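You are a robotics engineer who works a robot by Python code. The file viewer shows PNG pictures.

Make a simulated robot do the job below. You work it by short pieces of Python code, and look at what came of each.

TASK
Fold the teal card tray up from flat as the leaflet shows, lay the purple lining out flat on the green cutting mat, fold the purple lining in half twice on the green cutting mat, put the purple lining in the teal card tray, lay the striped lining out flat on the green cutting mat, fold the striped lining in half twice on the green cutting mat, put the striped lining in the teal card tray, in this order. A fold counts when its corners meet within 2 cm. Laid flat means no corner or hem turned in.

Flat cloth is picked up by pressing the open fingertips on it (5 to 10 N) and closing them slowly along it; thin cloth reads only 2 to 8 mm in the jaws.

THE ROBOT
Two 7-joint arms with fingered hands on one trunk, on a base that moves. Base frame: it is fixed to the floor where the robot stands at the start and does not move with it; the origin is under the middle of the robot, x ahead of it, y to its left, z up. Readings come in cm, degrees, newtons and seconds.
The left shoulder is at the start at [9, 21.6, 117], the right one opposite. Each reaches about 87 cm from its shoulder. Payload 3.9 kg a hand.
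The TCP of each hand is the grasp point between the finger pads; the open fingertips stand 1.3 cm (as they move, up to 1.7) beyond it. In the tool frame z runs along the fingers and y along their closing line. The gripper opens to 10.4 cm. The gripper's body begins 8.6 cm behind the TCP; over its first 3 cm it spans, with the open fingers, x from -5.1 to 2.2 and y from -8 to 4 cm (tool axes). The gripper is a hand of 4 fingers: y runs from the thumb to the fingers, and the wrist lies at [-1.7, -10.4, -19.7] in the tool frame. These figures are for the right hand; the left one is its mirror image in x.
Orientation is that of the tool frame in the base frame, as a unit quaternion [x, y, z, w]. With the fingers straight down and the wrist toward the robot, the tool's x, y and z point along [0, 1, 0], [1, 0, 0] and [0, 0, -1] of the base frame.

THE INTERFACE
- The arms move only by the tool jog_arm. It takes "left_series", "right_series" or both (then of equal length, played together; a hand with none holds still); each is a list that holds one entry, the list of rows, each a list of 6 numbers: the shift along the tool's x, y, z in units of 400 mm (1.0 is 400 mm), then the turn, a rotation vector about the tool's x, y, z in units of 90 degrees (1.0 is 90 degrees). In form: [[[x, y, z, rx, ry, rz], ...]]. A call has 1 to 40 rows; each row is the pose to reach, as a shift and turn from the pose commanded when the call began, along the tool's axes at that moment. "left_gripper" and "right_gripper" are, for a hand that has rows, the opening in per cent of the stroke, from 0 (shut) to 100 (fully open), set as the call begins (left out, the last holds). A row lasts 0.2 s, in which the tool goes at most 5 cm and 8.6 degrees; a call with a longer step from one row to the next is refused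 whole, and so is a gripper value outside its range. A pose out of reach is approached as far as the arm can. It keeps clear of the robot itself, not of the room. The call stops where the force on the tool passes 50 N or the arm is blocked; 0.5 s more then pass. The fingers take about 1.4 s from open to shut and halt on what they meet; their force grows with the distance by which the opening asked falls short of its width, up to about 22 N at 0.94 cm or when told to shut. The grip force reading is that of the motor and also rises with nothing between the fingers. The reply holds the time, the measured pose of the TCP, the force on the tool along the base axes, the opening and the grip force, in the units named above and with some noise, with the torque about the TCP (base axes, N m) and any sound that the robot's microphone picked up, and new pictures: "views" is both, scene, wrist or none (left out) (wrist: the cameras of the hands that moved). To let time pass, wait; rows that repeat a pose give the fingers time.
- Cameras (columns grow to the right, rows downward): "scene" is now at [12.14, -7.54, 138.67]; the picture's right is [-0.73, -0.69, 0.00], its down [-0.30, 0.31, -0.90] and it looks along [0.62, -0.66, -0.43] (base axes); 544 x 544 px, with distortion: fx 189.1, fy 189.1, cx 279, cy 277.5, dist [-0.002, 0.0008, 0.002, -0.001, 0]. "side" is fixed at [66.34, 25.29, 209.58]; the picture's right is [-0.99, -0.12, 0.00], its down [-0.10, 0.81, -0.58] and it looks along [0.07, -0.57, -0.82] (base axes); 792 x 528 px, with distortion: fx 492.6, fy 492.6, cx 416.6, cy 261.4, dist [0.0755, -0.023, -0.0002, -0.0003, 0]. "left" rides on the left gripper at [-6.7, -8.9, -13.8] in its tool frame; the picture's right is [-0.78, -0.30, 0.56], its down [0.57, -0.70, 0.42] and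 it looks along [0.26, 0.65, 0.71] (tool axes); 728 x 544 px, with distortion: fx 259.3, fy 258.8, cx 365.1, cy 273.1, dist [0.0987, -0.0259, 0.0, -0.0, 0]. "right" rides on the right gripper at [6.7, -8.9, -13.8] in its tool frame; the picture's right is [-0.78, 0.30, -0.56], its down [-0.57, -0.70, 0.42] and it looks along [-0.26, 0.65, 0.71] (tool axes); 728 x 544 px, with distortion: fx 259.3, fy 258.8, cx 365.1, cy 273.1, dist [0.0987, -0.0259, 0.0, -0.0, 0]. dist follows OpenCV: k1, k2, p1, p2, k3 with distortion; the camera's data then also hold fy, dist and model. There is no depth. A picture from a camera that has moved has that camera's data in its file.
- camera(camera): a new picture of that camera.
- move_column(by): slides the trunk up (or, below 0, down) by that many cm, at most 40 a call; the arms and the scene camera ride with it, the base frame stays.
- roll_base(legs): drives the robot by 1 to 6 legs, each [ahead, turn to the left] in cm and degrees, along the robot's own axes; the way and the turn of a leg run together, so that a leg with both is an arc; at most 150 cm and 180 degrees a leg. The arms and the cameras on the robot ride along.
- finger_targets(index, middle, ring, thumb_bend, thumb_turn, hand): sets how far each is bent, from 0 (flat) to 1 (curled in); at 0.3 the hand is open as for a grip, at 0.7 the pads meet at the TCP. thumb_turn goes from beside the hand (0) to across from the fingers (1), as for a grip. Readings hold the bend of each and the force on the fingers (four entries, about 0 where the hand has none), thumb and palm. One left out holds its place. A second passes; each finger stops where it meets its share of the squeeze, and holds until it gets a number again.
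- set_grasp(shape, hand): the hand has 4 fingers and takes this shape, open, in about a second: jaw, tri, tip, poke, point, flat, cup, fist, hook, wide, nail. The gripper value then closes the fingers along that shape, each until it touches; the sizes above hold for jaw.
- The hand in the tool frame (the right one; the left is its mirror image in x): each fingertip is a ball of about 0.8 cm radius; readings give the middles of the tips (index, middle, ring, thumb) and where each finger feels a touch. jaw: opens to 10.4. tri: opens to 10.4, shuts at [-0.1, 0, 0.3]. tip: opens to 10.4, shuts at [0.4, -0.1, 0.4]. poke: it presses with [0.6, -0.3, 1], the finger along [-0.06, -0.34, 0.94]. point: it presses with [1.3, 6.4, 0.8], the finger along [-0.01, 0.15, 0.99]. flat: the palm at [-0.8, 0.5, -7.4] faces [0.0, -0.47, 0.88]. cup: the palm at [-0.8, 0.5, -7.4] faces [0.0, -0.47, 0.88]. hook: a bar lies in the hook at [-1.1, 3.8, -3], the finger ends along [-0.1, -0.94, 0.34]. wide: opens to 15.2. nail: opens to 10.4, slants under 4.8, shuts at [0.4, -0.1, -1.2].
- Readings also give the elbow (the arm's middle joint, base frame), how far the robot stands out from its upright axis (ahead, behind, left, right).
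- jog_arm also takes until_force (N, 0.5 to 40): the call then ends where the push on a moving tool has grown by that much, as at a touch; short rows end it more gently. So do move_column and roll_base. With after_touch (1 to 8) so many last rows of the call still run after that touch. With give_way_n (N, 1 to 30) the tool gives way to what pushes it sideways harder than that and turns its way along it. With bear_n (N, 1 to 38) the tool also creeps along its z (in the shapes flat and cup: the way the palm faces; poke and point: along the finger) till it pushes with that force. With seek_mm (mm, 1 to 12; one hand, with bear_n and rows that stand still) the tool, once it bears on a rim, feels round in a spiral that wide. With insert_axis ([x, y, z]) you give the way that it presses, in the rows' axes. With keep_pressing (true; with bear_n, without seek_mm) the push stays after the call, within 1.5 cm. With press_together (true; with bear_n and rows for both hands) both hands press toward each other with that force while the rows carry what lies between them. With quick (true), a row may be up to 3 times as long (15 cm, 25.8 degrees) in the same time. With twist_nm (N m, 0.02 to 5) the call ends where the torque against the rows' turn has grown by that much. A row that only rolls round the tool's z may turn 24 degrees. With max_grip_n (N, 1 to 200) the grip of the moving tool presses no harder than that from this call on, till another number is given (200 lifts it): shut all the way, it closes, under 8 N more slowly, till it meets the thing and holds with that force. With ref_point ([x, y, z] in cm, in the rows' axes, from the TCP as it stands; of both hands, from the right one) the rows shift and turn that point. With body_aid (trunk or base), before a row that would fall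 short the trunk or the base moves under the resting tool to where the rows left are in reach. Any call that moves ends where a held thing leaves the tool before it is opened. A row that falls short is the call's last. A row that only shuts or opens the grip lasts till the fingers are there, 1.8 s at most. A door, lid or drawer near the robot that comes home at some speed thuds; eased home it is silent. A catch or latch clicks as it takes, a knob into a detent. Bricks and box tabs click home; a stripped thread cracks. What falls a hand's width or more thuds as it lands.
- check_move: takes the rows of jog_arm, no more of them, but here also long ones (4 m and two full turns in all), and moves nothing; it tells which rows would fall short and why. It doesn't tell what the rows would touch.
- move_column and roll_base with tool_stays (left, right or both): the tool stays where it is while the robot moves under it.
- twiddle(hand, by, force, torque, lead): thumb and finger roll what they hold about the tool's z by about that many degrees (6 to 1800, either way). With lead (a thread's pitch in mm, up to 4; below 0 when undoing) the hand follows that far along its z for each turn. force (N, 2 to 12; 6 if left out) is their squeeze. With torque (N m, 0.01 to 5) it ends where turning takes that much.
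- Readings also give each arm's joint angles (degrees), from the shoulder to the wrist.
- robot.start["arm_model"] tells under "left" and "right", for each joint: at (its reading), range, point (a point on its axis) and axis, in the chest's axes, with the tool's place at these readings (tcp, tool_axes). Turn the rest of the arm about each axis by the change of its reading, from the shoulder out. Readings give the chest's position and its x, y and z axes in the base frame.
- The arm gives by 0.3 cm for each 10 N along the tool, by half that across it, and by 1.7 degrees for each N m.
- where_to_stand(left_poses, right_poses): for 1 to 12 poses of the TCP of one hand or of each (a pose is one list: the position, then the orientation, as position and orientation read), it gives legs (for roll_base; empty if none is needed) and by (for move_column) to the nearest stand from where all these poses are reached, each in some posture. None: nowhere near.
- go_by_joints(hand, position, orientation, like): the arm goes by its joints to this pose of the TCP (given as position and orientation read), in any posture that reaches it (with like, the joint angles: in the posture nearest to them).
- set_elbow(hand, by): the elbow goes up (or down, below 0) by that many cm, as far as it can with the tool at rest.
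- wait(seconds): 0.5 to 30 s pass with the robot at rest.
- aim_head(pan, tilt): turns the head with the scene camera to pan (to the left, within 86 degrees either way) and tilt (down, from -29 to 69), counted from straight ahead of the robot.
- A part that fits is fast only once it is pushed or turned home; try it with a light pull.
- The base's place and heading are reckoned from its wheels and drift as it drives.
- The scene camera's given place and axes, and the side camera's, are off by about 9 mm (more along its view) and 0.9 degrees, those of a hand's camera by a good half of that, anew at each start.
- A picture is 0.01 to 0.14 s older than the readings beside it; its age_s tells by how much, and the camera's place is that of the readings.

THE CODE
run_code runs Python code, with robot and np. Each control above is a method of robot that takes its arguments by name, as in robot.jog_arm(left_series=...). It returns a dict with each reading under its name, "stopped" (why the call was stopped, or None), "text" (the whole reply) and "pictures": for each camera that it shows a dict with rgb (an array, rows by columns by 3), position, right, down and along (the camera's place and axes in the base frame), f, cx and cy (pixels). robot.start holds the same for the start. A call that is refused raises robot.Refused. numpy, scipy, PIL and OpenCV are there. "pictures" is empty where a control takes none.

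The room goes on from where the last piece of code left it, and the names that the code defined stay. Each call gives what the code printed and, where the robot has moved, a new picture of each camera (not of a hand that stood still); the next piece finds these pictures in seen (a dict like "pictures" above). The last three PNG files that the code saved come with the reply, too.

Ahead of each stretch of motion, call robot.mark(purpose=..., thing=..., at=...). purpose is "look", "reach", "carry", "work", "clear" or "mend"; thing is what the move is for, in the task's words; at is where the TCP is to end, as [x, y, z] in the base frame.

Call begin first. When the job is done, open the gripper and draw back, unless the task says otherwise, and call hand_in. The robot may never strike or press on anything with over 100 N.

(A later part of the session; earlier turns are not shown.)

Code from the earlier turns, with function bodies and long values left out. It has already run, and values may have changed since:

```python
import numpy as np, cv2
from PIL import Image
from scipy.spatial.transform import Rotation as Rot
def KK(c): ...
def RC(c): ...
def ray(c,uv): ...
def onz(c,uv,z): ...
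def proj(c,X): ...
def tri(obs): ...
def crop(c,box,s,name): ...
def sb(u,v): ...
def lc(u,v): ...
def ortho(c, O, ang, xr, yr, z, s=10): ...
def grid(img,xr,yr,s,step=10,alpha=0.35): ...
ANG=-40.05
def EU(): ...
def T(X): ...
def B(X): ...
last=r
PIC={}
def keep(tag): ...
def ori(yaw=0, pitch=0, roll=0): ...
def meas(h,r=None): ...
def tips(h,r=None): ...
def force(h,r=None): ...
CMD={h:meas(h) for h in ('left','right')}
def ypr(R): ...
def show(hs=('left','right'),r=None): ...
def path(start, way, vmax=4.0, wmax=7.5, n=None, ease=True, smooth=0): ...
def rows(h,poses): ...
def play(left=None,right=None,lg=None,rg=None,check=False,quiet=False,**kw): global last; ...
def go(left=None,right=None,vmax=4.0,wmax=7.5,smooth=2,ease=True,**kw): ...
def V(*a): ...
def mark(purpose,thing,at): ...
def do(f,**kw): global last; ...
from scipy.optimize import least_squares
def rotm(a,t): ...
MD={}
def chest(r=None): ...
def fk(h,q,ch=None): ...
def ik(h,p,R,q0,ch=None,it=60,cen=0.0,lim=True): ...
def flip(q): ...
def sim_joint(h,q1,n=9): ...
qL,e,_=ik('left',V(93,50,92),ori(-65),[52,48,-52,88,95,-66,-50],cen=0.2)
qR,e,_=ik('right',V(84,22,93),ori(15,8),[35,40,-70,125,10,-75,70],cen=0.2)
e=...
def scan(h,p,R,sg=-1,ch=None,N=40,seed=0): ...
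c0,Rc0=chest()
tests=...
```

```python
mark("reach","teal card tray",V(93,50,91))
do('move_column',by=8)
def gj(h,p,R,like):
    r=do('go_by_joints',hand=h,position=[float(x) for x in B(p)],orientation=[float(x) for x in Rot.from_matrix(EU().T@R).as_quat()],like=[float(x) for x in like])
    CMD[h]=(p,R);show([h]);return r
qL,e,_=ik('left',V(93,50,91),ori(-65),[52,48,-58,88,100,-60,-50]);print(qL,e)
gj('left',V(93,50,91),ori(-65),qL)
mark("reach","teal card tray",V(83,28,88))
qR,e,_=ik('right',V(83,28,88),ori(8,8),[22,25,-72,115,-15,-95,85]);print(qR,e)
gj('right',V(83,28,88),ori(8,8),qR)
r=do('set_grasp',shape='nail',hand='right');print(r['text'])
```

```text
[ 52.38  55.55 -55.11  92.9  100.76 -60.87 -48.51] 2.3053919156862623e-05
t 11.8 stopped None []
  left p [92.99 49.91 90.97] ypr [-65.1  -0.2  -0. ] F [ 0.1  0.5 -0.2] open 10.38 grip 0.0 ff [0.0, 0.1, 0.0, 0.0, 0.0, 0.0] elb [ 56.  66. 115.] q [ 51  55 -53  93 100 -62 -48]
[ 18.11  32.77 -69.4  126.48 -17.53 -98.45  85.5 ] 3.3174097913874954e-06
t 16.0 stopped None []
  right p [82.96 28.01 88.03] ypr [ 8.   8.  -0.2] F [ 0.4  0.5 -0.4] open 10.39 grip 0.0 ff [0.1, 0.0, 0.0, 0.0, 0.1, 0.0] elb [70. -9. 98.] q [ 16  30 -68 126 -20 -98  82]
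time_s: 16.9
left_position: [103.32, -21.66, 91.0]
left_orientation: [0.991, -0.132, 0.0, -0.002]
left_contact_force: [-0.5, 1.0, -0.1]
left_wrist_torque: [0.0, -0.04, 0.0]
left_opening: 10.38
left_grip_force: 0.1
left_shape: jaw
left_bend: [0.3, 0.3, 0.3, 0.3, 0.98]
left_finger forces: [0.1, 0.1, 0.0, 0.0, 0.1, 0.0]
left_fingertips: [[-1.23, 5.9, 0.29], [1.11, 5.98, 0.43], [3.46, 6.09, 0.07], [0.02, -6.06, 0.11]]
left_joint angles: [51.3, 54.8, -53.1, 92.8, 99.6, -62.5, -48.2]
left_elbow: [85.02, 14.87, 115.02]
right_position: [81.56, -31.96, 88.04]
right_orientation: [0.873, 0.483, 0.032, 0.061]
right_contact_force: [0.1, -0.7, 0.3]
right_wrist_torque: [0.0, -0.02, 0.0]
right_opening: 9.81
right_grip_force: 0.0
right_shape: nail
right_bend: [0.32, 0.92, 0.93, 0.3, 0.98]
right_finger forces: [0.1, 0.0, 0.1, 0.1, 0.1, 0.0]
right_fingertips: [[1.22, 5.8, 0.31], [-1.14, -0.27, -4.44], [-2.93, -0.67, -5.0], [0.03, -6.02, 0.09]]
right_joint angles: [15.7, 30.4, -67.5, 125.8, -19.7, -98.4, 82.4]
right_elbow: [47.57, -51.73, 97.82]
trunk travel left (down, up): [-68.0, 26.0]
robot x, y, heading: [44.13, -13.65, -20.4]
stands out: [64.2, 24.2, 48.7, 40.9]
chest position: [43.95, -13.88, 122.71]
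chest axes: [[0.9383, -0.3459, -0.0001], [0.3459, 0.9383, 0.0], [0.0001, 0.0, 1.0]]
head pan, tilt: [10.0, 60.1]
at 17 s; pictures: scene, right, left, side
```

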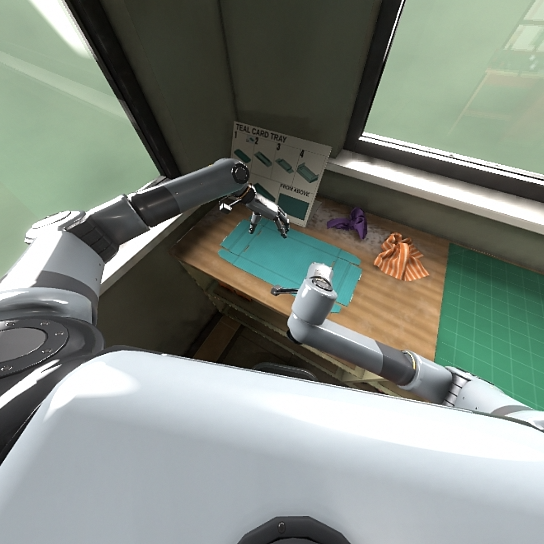

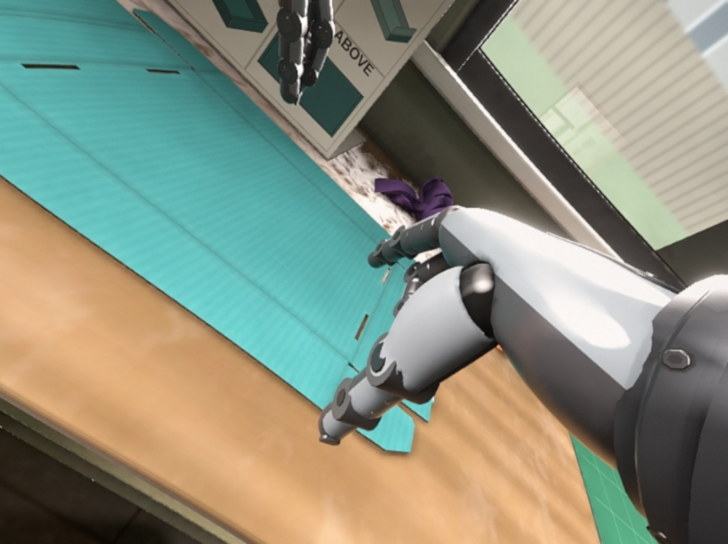

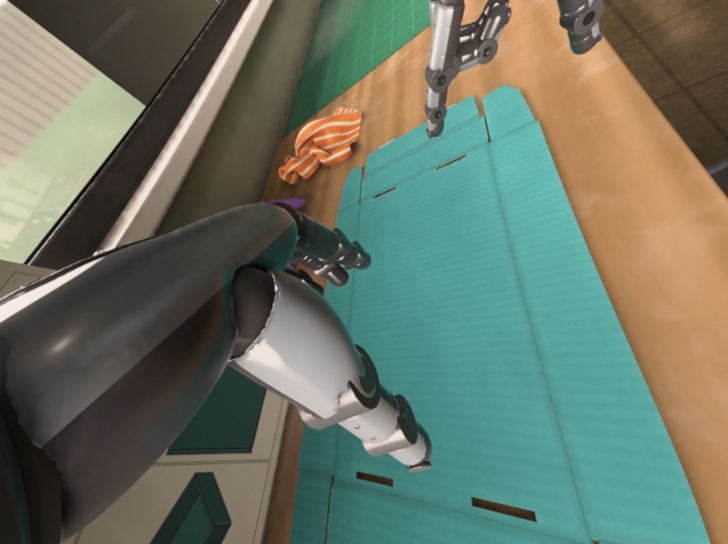

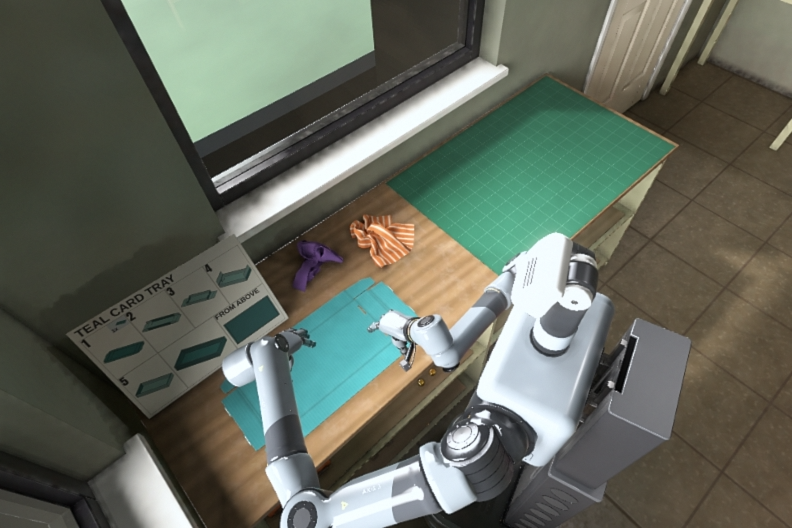

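```python
keep('p2')
mark("reach","teal card tray",V(94.3,50,81.3))
go(left=[(V(94.3,50,82.6),ori(-72))],right=[(V(81.8,33,83),ori(0,8))],rg=45,vmax=3)
print(last['right_fingertips'],last['right_bend'])
r=play(left=[(V(94.3,50,82.6-0.3*i),ori(-72)) for i in range(1,9)],until_force=4)
print(tips('left'))
r=play(left=[CMD['left']]*4,bear_n=15,keep_pressing=True)
print(tips('left'));print(r['text'])
```

```text
t 18.4 stopped None ["left joints allow a turn about the tool's z of: [50.0, -180.0]", "right joints allow a turn about the tool's z of: [40.0, -310.0]"]
  left p [94.37 49.96 82.45] ypr [-72.2   0.   -0.1] F [-0.  -0.1 -0.1] open 10.38 grip 0.1 ff [0.0, 0.0, 0.1, 0.1, 0.0, 0.1] elb [ 59.  63. 111.] q [ 50  43 -55  75 100 -64 -65]
  right p [81.72 32.9  83.11] ypr [ 0.   8.2 -0.1] F [ 0.   0.1 -0.3] open 4.87 grip 0.1 ff [0.0, 0.0, 0.1, 0.1, 0.0, 0.0] elb [68. -3. 96.] q [  18   18  -72  108  -23 -100   92]
[[0.96, 2.93, -1.21], [-1.09, -0.38, -4.69], [-3.06, -0.63, -5.48], [-0.02, -3.31, -1.01]] [0.62, 0.93, 0.96, 0.4, 1.0]
t 20.1 stopped stopped in row 6 (left hand): the force on the tool changed by as much as was asked; the commanded pose now lies on the row's line, as far along as the tool got ["left joints allow a turn about the tool's z of: [50.0, -160.0]", "stopped in row 6 (left hand): the force on the tool changed by as much as was asked; the commanded pose now lies on the row's line, as far along as the tool got"]
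  left p [94.33 50.02 81.44] ypr [-72.2   0.1   0. ] F [0.  0.1 1.1] open 10.38 grip 0.1 ff [0.0, 0.8, 0.0, 0.0, 0.0, 0.1] elb [ 59.  62. 111.] q [ 50  42 -55  74  99 -63 -66]
[[94.96 44.02 81.16]
 [97.21 44.66 81.02]
 [99.48 45.27 81.38]
 [92.5  55.79 81.32]]
t 21.4 stopped None ["left joints allow a turn about the tool's z of: [40.0, -150.0]"]
  left p [94.4  49.95 81.42] ypr [-72.3   1.4   0.4] F [-2.7  1.5 14.2] open 10.39 grip 0.0 ff [0.0, 13.8, 0.0, 0.0, 0.4, 0.1] elb [ 59.  62. 110.] q [ 49  42 -54  73 100 -63 -68]
[[95.02 43.95 81.27]
 [97.28 44.58 81.15]
 [99.55 45.19 81.53]
 [92.58 55.72 81.16]]
time_s: 21.4
left_position: [104.4, -22.51, 81.42]
left_orientation: [0.981, -0.194, 0.001, 0.013]
left_contact_force: [-1.1, 2.9, 14.2]
left_mean force: [-1.05, 2.64, 10.3]
left_still pressing with: 15
left_wrist_torque: [-0.76, 0.21, -0.11]
left_opening: 10.39
left_grip_force: 0.0
left_shape: jaw
left_bend: [0.3, 0.3, 0.3, 0.3, 0.98]
left_finger forces: [0.0, 13.8, 0.0, 0.0, 0.4, 0.1]
left_fingertips: [[-1.23, 5.9, 0.29], [1.11, 5.98, 0.43], [3.46, 6.09, 0.07], [0.02, -6.06, 0.11]]
left_touch: [-, [0.96, 6.28, 1.23], -, [0.06, -5.95, 0.89]]
left_joint angles: [49.0, 41.6, -54.5, 72.6, 100.0, -63.2, -68.4]
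left_elbow: [84.78, 9.39, 110.33]
right_position: [83.59, -27.29, 83.1]
right_orientation: [0.904, 0.422, 0.03, 0.065]
right_contact_force: [0.2, 1.1, 0.1]
right_mean force: [0.1, 0.09, 0.07]
right_wrist_torque: [-0.04, 0.0, -0.02]
right_opening: 4.76
right_grip_force: 0.0
right_shape: nail
right_bend: [0.61, 0.93, 0.95, 0.4, 1.0]
right_finger forces: [0.1, 0.0, 0.1, 0.0, 0.0, 0.0]
right_fingertips: [[0.99, 3.07, -1.27], [-1.09, -0.45, -4.59], [-2.97, -0.59, -5.47], [0.09, -3.2, -1.14]]
right_joint angles: [17.7, 17.9, -71.6, 108.5, -23.3, -100.1, 92.0]
right_elbow: [50.15, -46.33, 95.87]
left joints allow a turn about the tool's z of: [40.0, -150.0]
trunk travel left (down, up): [-68.0, 26.0]
robot x, y, heading: [44.13, -13.65, -20.4]
stands out: [66.1, 24.2, 44.0, 33.9]
chest position: [43.66, -13.82, 122.63]
chest axes: [[0.9384, -0.3455, 0.002], [0.3455, 0.9384, -0.0004], [-0.0018, 0.0011, 1.0]]
head pan, tilt: [10.0, 60.1]
at 21 s; pictures: scene, right, left, side
```

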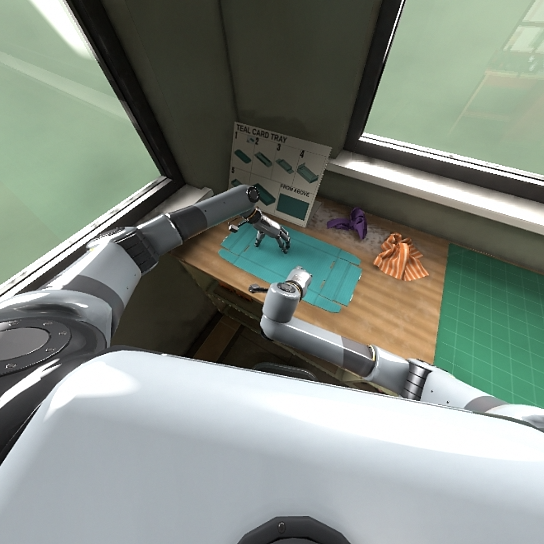

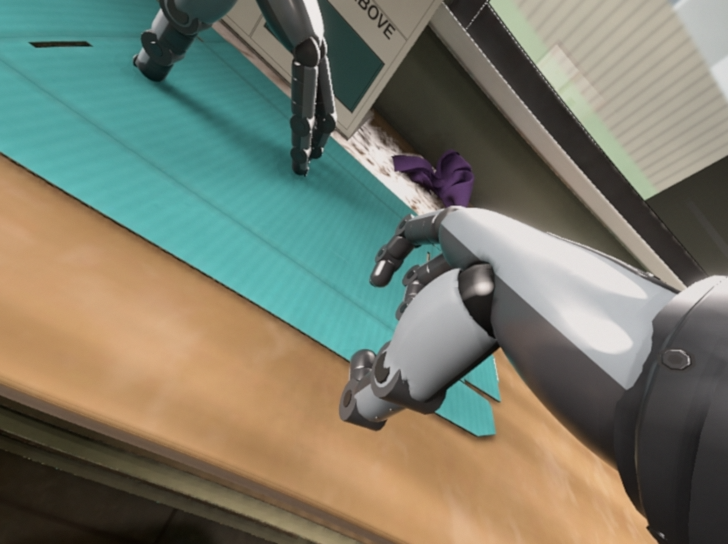

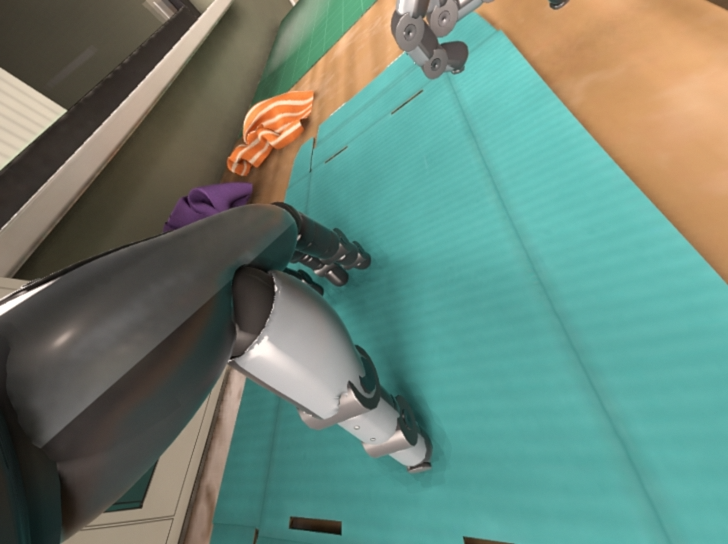

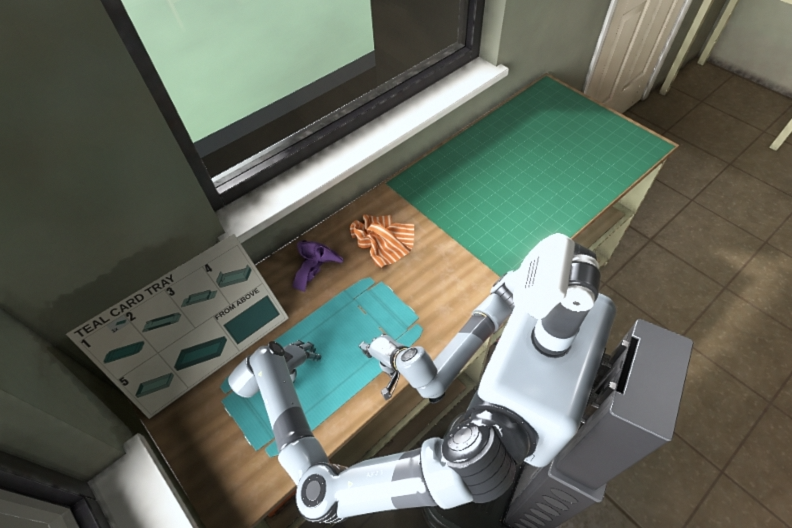

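```python
keep('p3')
crop(seen['left'],(380,0,600,110),6,'a.png');crop(seen['right'],(300,200,520,450),4,'b.png')
xr=(76,112);yr=(10,72)
ims=[grid(ortho(PIC[t][k],(0,0),ANG,xr,yr,80.2,13),xr,yr,13,2,0.2) for t in ('p2','p3') for k in ('left','right')]
Image.fromarray(np.vstack([np.hstack(ims[:2]),np.hstack(ims[2:])])).save('c.png')
```

```text
at 21 s; pictures: a.png, b.png, c.png
```

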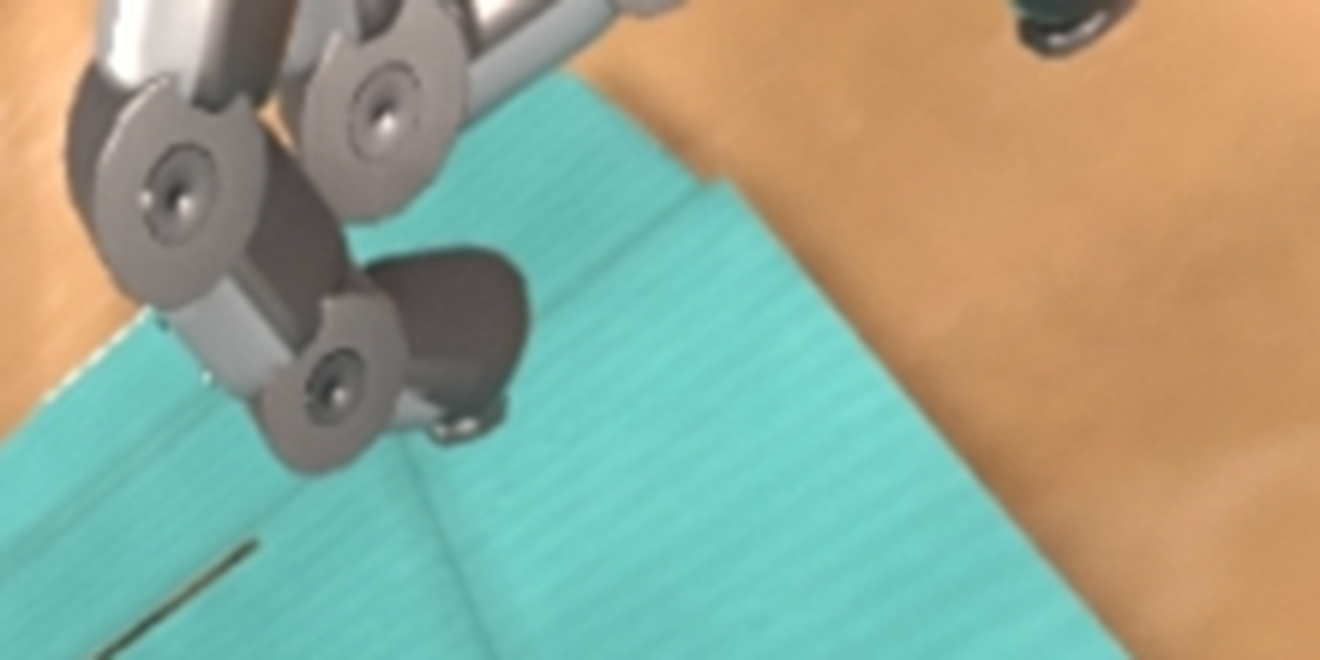

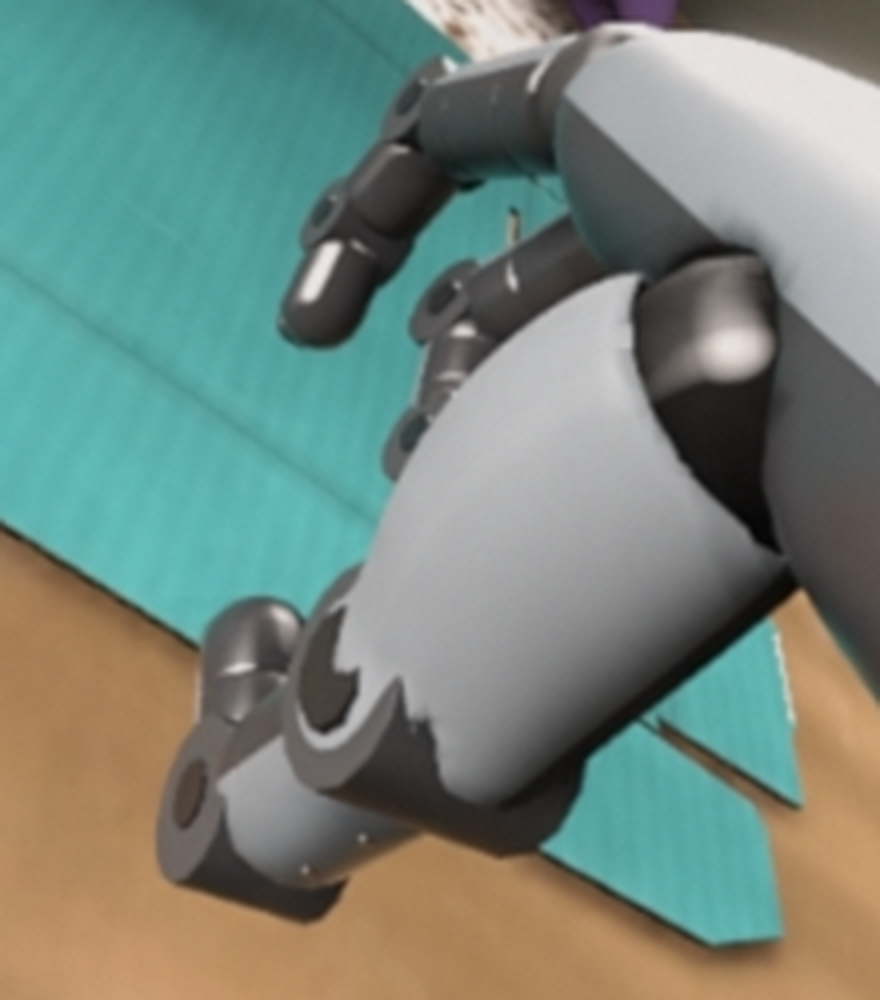

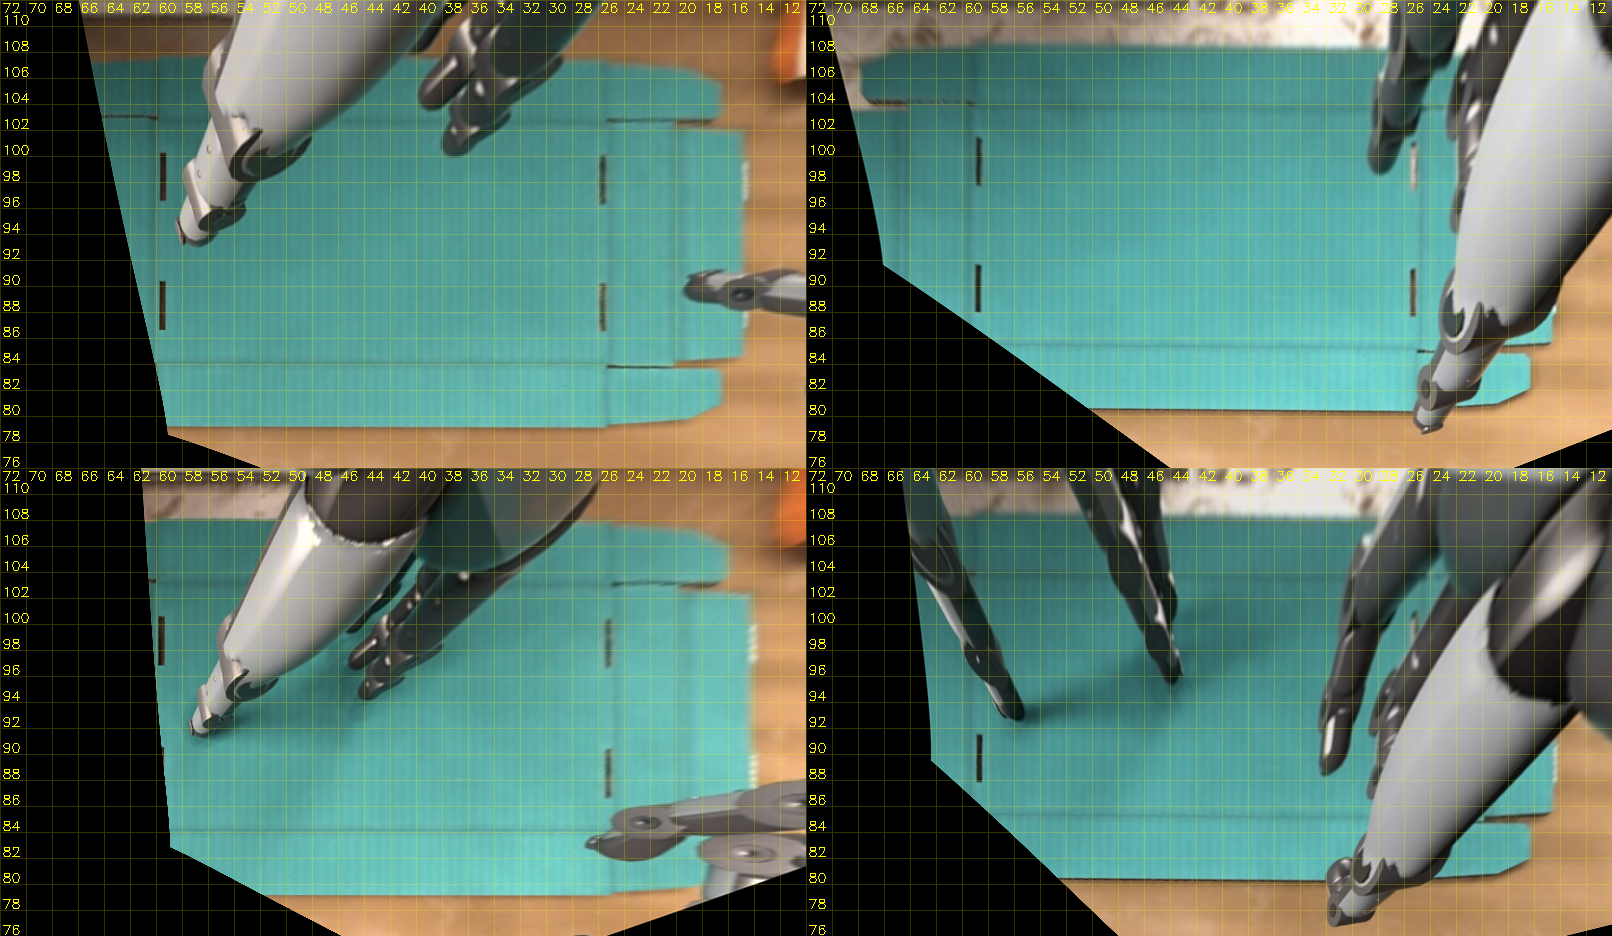

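```python
RD={'p3':last}
def over(c,X,box,s,name,rad=0.8):
    im=np.array(Image.fromarray(c['rgb']).crop(box).resize((int((box[2]-box[0])*s),int((box[3]-box[1])*s)),Image.LANCZOS))
    for x in X:
        xb=B(x);uv=proj(c,xb)[0];d=np.linalg.norm(xb-c['position'])
        cv2.circle(im,(int((uv[0]+.5-box[0])*s),int((uv[1]+.5-box[1])*s)),int(rad/d*c['f']*s*1.05),(255,0,0),1)
    if name: Image.fromarray(im).save(name)
    return im
allt=np.vstack([tips('left'),tips('right')])
a=over(seen['left'],allt,(290,220,450,490),4,None);b=over(seen['right'],allt,(290,200,450,470),4,None)
Image.fromarray(np.hstack([a,b])).save('a.png')
over(seen['right'],allt,(110,20,350,190),6,'b.png');over(seen['left'],allt,(380,0,600,110),6,'c.png')
print(allt)
```

```text
[[95.02 43.95 81.27]
 [97.28 44.58 81.15]
 [99.55 45.19 81.53]
 [92.58 55.72 81.16]
 [84.4  33.89 84.79]
 [80.45 31.81 87.58]
 [80.19 29.93 88.43]
 [78.22 32.98 83.77]]
at 21 s; pictures: a.png, b.png, c.png
```

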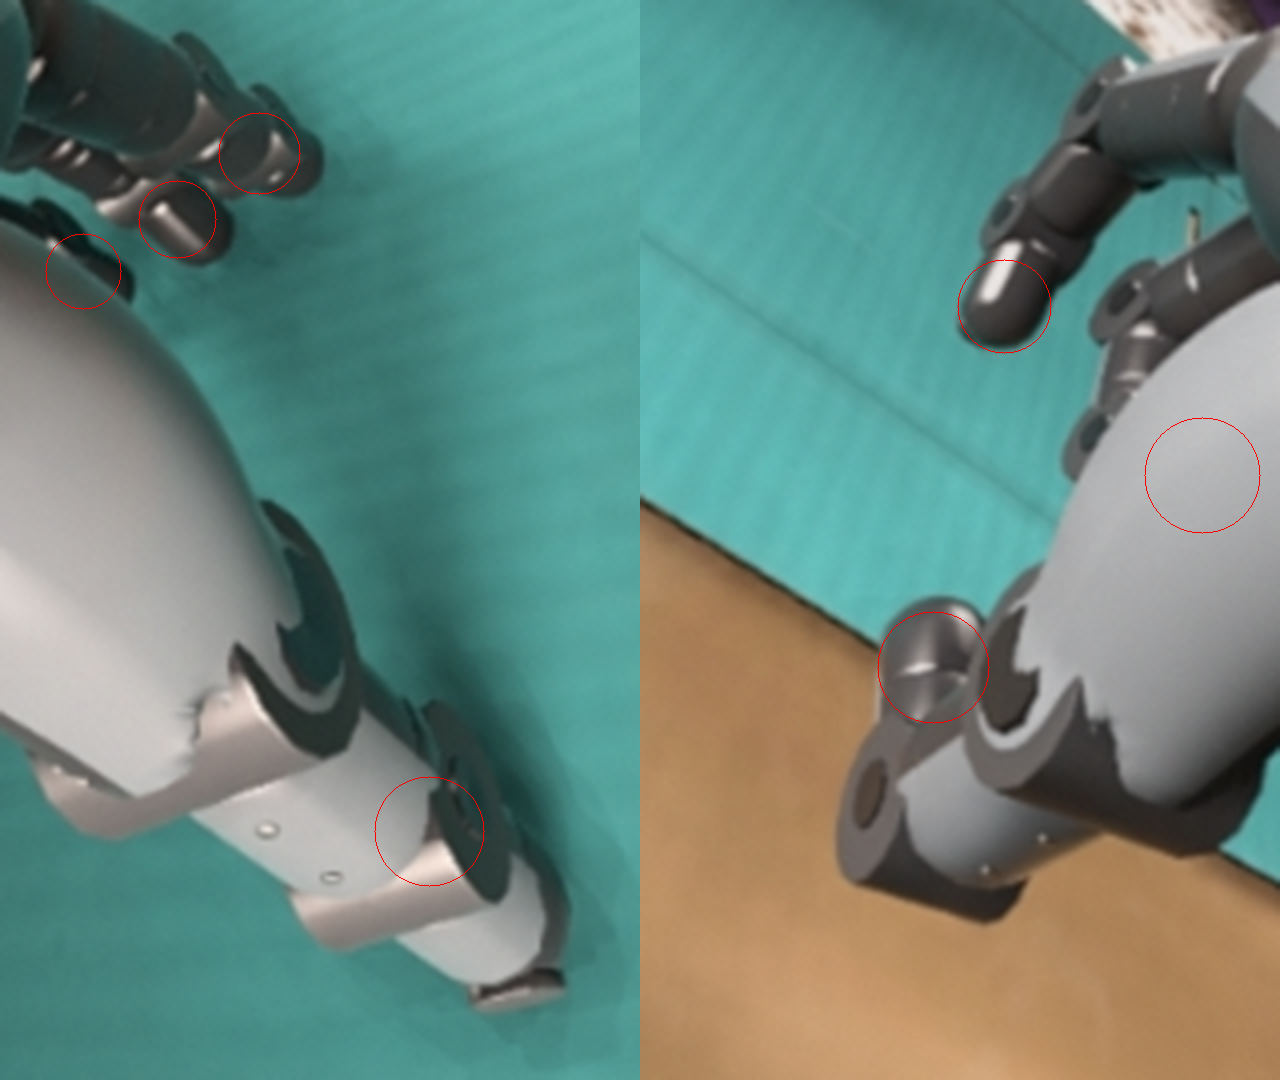

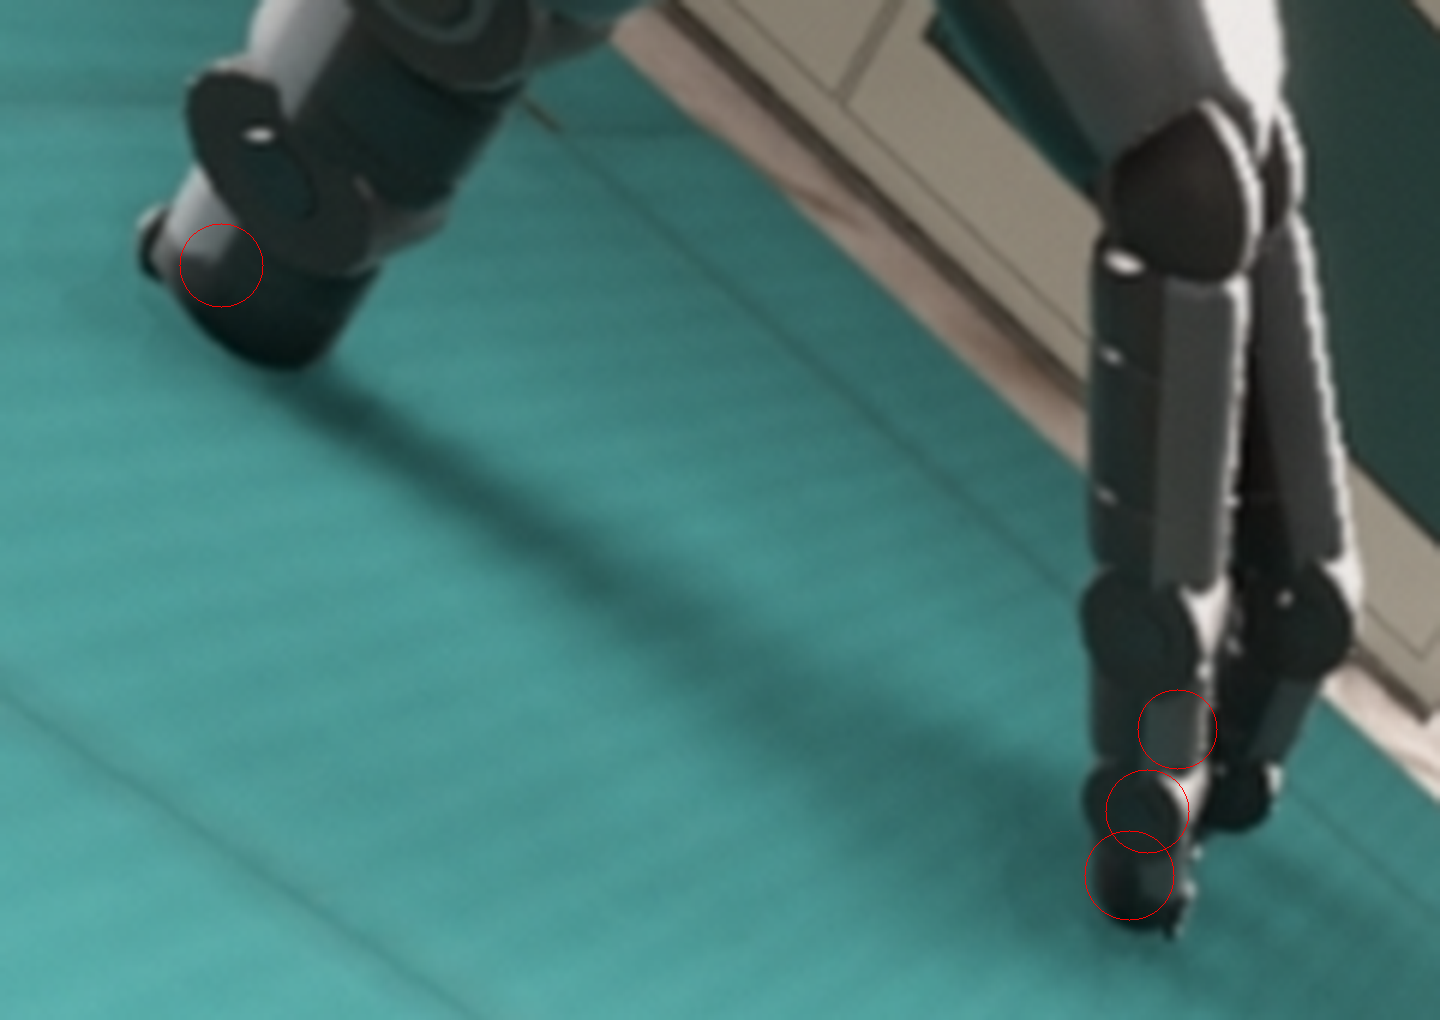

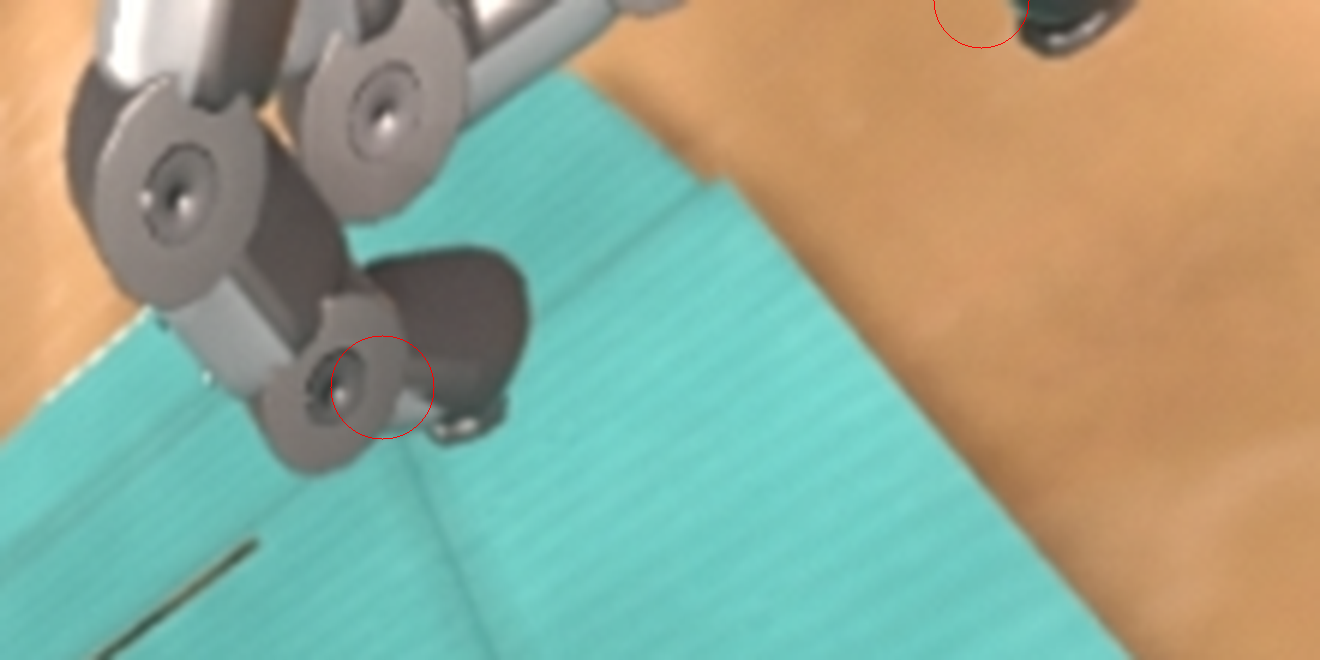

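```python
def slot_px(c,uv0,z=80.2):
    s=30;xr=(uv0[0]-3.2,uv0[0]+3.2);yr=(uv0[1]-1.5,uv0[1]+1.5)
    im=ortho(c,(0,0),ANG,xr,yr,z,s).astype(float)
    g=(im[...,1]-im[...,0]);bg=np.median(g);w=np.clip((bg-g)/bg-0.35,0,1)
    n,lab,st,ce=cv2.connectedComponentsWithStats((w>0).astype(np.uint8))
    if n<2: return None
    k=1+np.argmax(st[1:,4]);x,y,ww,hh,_=st[k]
    u=xr[1]-(y+hh/2-.5)/s;v=yr[1]-(x+ww/2-.5)/s
    return proj(c,B([u,v,z]))[0],(u,v,hh/s,ww/s)
obs=[]
G={('p1','left'):{'FR':(98.2,24.2),'NR':(88.3,24.2),'NL':(88.5,58)},('p1','right'):{'FR':(99.6,25.4)},('p1','scene'):{'FR':(99.5,25.4),'NR':(89.8,25.4),'NL':(89.6,59.2),'FL':(99.3,59.2)},
('p2','left'):{'FR':(98.2,25.6),'NR':(88.4,25.6),'NL':(88.5,59.5),'FL':(98.5,59.4)},('p2','right'):{'NR':(89.5,25.3),'NL':(89.8,58.8),'FL':(99.6,58.7)},
('p3','left'):{'FR':(98.5,25.2),'NR':(88.5,25.2),'FL':(98.7,59.6)},('p3','right'):{'NL':(89.7,58.7)},('p2','scene'):{'FR':(99.5,25.4),'NL':(89.6,59.2)}}
for (t,k),d in G.items():
    for nm,uv0 in d.items():
        o=slot_px(PIC[t][k],uv0)
        if o: print(t,k,nm,np.round(o[1],2));obs.append((t,k,nm,o[0]))
def edge_px(c,u0,vs,sgn,z=80.2):
    out=[]
    for v in vs:
        s=30;xr=(u0-1.5,u0+1.5);im=ortho(c,(0,0),ANG,xr,(v-.5,v+.5),z,s).astype(float).mean(1);g=im[:,1]-im[:,0]
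        hi=np.median(g[-8:] if sgn>0 else g[:8]);idx=np.where(g>hi*0.5)[0];i=idx.min() if sgn>0 else idx.max()
        out.append(proj(c,B([xr[1]-i/s,v,z]))[0])
    return out
eobs=[]
for t,k,u0,vs,sg in [('p2','left',79.2,(28,40,55),-1),('p2','right',80.5,(30,40,48),-1),('p3','left',79.2,(28,40,50),-1),('p3','right',80.4,(35,43,51),-1),('p1','scene',80.4,(28,40,55),-1),('p1','left',107.5,(26,40,52),1),('p1','right',108.6,(27,33),1),('p2','right',108.5,(32,45,56),1),('p1','scene',108.5,(28,40,55),1)]:
    for uv in edge_px(PIC[t][k],u0,vs,sg): eobs.append((t,k,sg,uv))
tl,tr=tips('left'),tips('right')
fobs=[('p3','left',tl[0],(290+288/4-.5,220+161/4-.5)),('p3','left',tl[1],(290+198/4-.5,220+229/4-.5)),('p3','right',tr[0],(290+(1002-640)/4-.5,200+303/4-.5)),('p3','right',tl[0],(110+1135/6-.5,20+886/6-.5))]
def fix(c,d):
    c=dict(c);R=RC(c);c['position']=c['position']+R.T@d[:3];R2=Rot.from_rotvec(np.radians(d[3:])).as_matrix()@R
    c['right'],c['down'],c['along']=R2;return c
def res(x):
    D={'left':x[:6],'right':x[6:12],'scene':x[12:18]};u,v,a,su,sv,hw=x[18:24];a=np.radians(a)
    eu=V(np.cos(a),np.sin(a),0);ev=V(-np.sin(a),np.cos(a),0);O=V(u,v,80.2);out=[]
    for t,k,nm,uv in obs:
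        X=O+eu*su*(1 if nm[0]=='F' else -1)+ev*sv*(1 if nm[1]=='L' else -1)
        out+=list((proj(fix(PIC[t][k],D[k]),B(X))[0]-uv)/1.0)
    for t,k,sg,uv in eobs:
        X=T(onz(fix(PIC[t][k],D[k]),uv,80.2));out.append(((X-O)@eu-sg*hw)/0.15)
    for t,k,X,uv in fobs: out+=list((proj(fix(PIC[t][k],D[k]),B(X))[0]-uv)/1.5)
    return np.r_[out,x[:3]/.5,x[3:6]/.5,x[6:9]/.5,x[9:12]/.5,x[12:15]/.9,x[15:18]/.9]
s=least_squares(res,np.r_[np.zeros(18),94.5,42,0,4.9,16.8,14.1],loss='soft_l1');print(s.x,np.round(s.fun,1))
CAL={'left':s.x[:6],'right':s.x[6:12],'scene':s.x[12:18]}
```

```text
p1 left FR [98.15 24.13  3.87  0.7 ]
p1 left NR [88.28 24.17  3.87  0.63]
p1 left NL [88.43 57.88  3.77  0.87]
p1 right FR [99.48 25.17  3.8   0.77]
p1 scene FR [99.42 25.4   3.53  1.03]
p1 scene NR [89.53 25.3   3.7   0.97]
p1 scene NL [89.33 58.93  3.1   0.83]
p1 scene FL [98.98 59.03  2.33  0.63]
p2 left FR [98.22 25.62  3.73  0.8 ]
p2 left NR [88.4  25.63  3.77  0.83]
p2 left NL [88.55 59.53  3.8   0.57]
p2 left FL [98.48 59.5   3.87  0.57]
p2 right NR [89.52 25.3   3.8   0.7 ]
p2 right NL [89.88 58.82  3.73  0.6 ]
p2 right FL [99.68 58.73  3.8   0.63]
p3 left FR [98.6  25.22  3.83  0.87]
p3 left NR [88.55 25.18  3.8   0.8 ]
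p3 left FL [98.7  60.58  6.43  1.07]
p3 right NL [89.73 58.7   3.77  0.57]
p2 scene FR [98.57 25.48  4.57  2.87]
p2 scene NL [89.45 58.97  2.67  0.83]
[-0.46 -0.14  1.35 -0.2   0.23  0.05  0.11  0.12 -0.01 -0.24  0.24  0.3  -0.04  0.09  0.27 -0.07 -0.15 -0.38 94.33 41.98 -0.15  4.85 16.7  13.87] [  0.1   0.    0.1  -0.3  -0.5   0.   -0.4  -0.4  -0.3   0.2  -0.3  -0.2   0.   -0.1   0.3  -0.1  -0.5  -0.2  -0.2  -0.6   0.4   2.5  -0.2   1.8
  -0.4   0.6  -0.3   0.9  -0.6   0.8   0.4  -0.    0.1   0.3   0.3 -24.2   0.3  -0.    0.8  -1.2  -0.    0.2   0.1  -0.1  -0.1   0.3   0.3   0.1
  -0.   -0.3  -0.4  -0.5  -0.6  -0.8   0.1   0.1  -0.1  -0.3  -0.1  -0.5  -0.1  -0.3  -0.2  -0.2   0.1   0.2   0.   -0.1  -0.4  -0.   -0.2   0.3
   0.1   0.2  -0.   -1.2  -0.9  -0.3   2.7  -0.4   0.5   0.1   0.2   0.2  -0.   -0.5   0.5   0.6  -0.    0.1   0.3  -0.1  -0.2  -0.4]
at 21 s; pictures: none, as the robot has not moved
```

```python
def cam(k,src=None):
    c=(src or seen)[k];return fix(c,CAL[k]) if k in CAL else c
xr=(78,110);yr=(12,30)
ims=[grid(ortho(cam('left',PIC['p2']),(0,0),ANG,xr,yr,80.2,30),xr,yr,30,1,0.2),grid(ortho(cam('right',PIC['p1']),(0,0),ANG,xr,yr,80.2,30),xr,yr,30,1,0.2),grid(ortho(cam('left',PIC['p1']),(0,0),ANG,xr,(54,72),80.2,30),xr,(54,72),30,1,0.2)]
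Image.fromarray(np.hstack(ims)).save('a.png')
def plane(c,O,ex,ey,xr,yr,s,step=1,alpha=0.25):
    # picture right = ex, up = ey (table frame)
    xs=np.arange(xr[0],xr[1],1/s);ys=np.arange(yr[1],yr[0],-1/s);Yg,Xg=np.meshgrid(ys,xs,indexing='ij')
    X=B(V(*O)+Xg[...,None]*V(*ex)+Yg[...,None]*V(*ey));uv=proj(c,X.reshape(-1,3)).reshape(Xg.shape+(2,)).astype(np.float32)
    im=cv2.remap(c['rgb'],uv[...,0],uv[...,1],cv2.INTER_CUBIC);g=im.copy()
    for x in np.arange(np.ceil(xr[0]/step)*step,xr[1],step):
        i=int((x-xr[0])*s);cv2.line(g,(i,0),(i,im.shape[0]),(255,255,0),1)
    for y in np.arange(np.ceil(yr[0]/step)*step,yr[1],step):
        i=int((yr[1]-y)*s);cv2.line(g,(0,i),(im.shape[1],i),(255,255,0),1)
    im=cv2.addWeighted(g,alpha,im,1-alpha,0)
    for x in np.arange(np.ceil(xr[0]/step)*step,xr[1],step): cv2.putText(im,'%g'%x,(int((x-xr[0])*s)+2,12),0,.45,(255,255,0),1)
    for y in np.arange(np.ceil(yr[0]/step)*step,yr[1],step): cv2.putText(im,'%g'%y,(2,int((yr[1]-y)*s)-2),0,.45,(255,255,0),1)
    return im
Image.fromarray(plane(cam('left'),(0,34.3,0),(1,0,0),(0,0,1),(76,90),(80,90),90)).save('b.png')
```

```text
at 21 s; pictures: a.png, b.png
```

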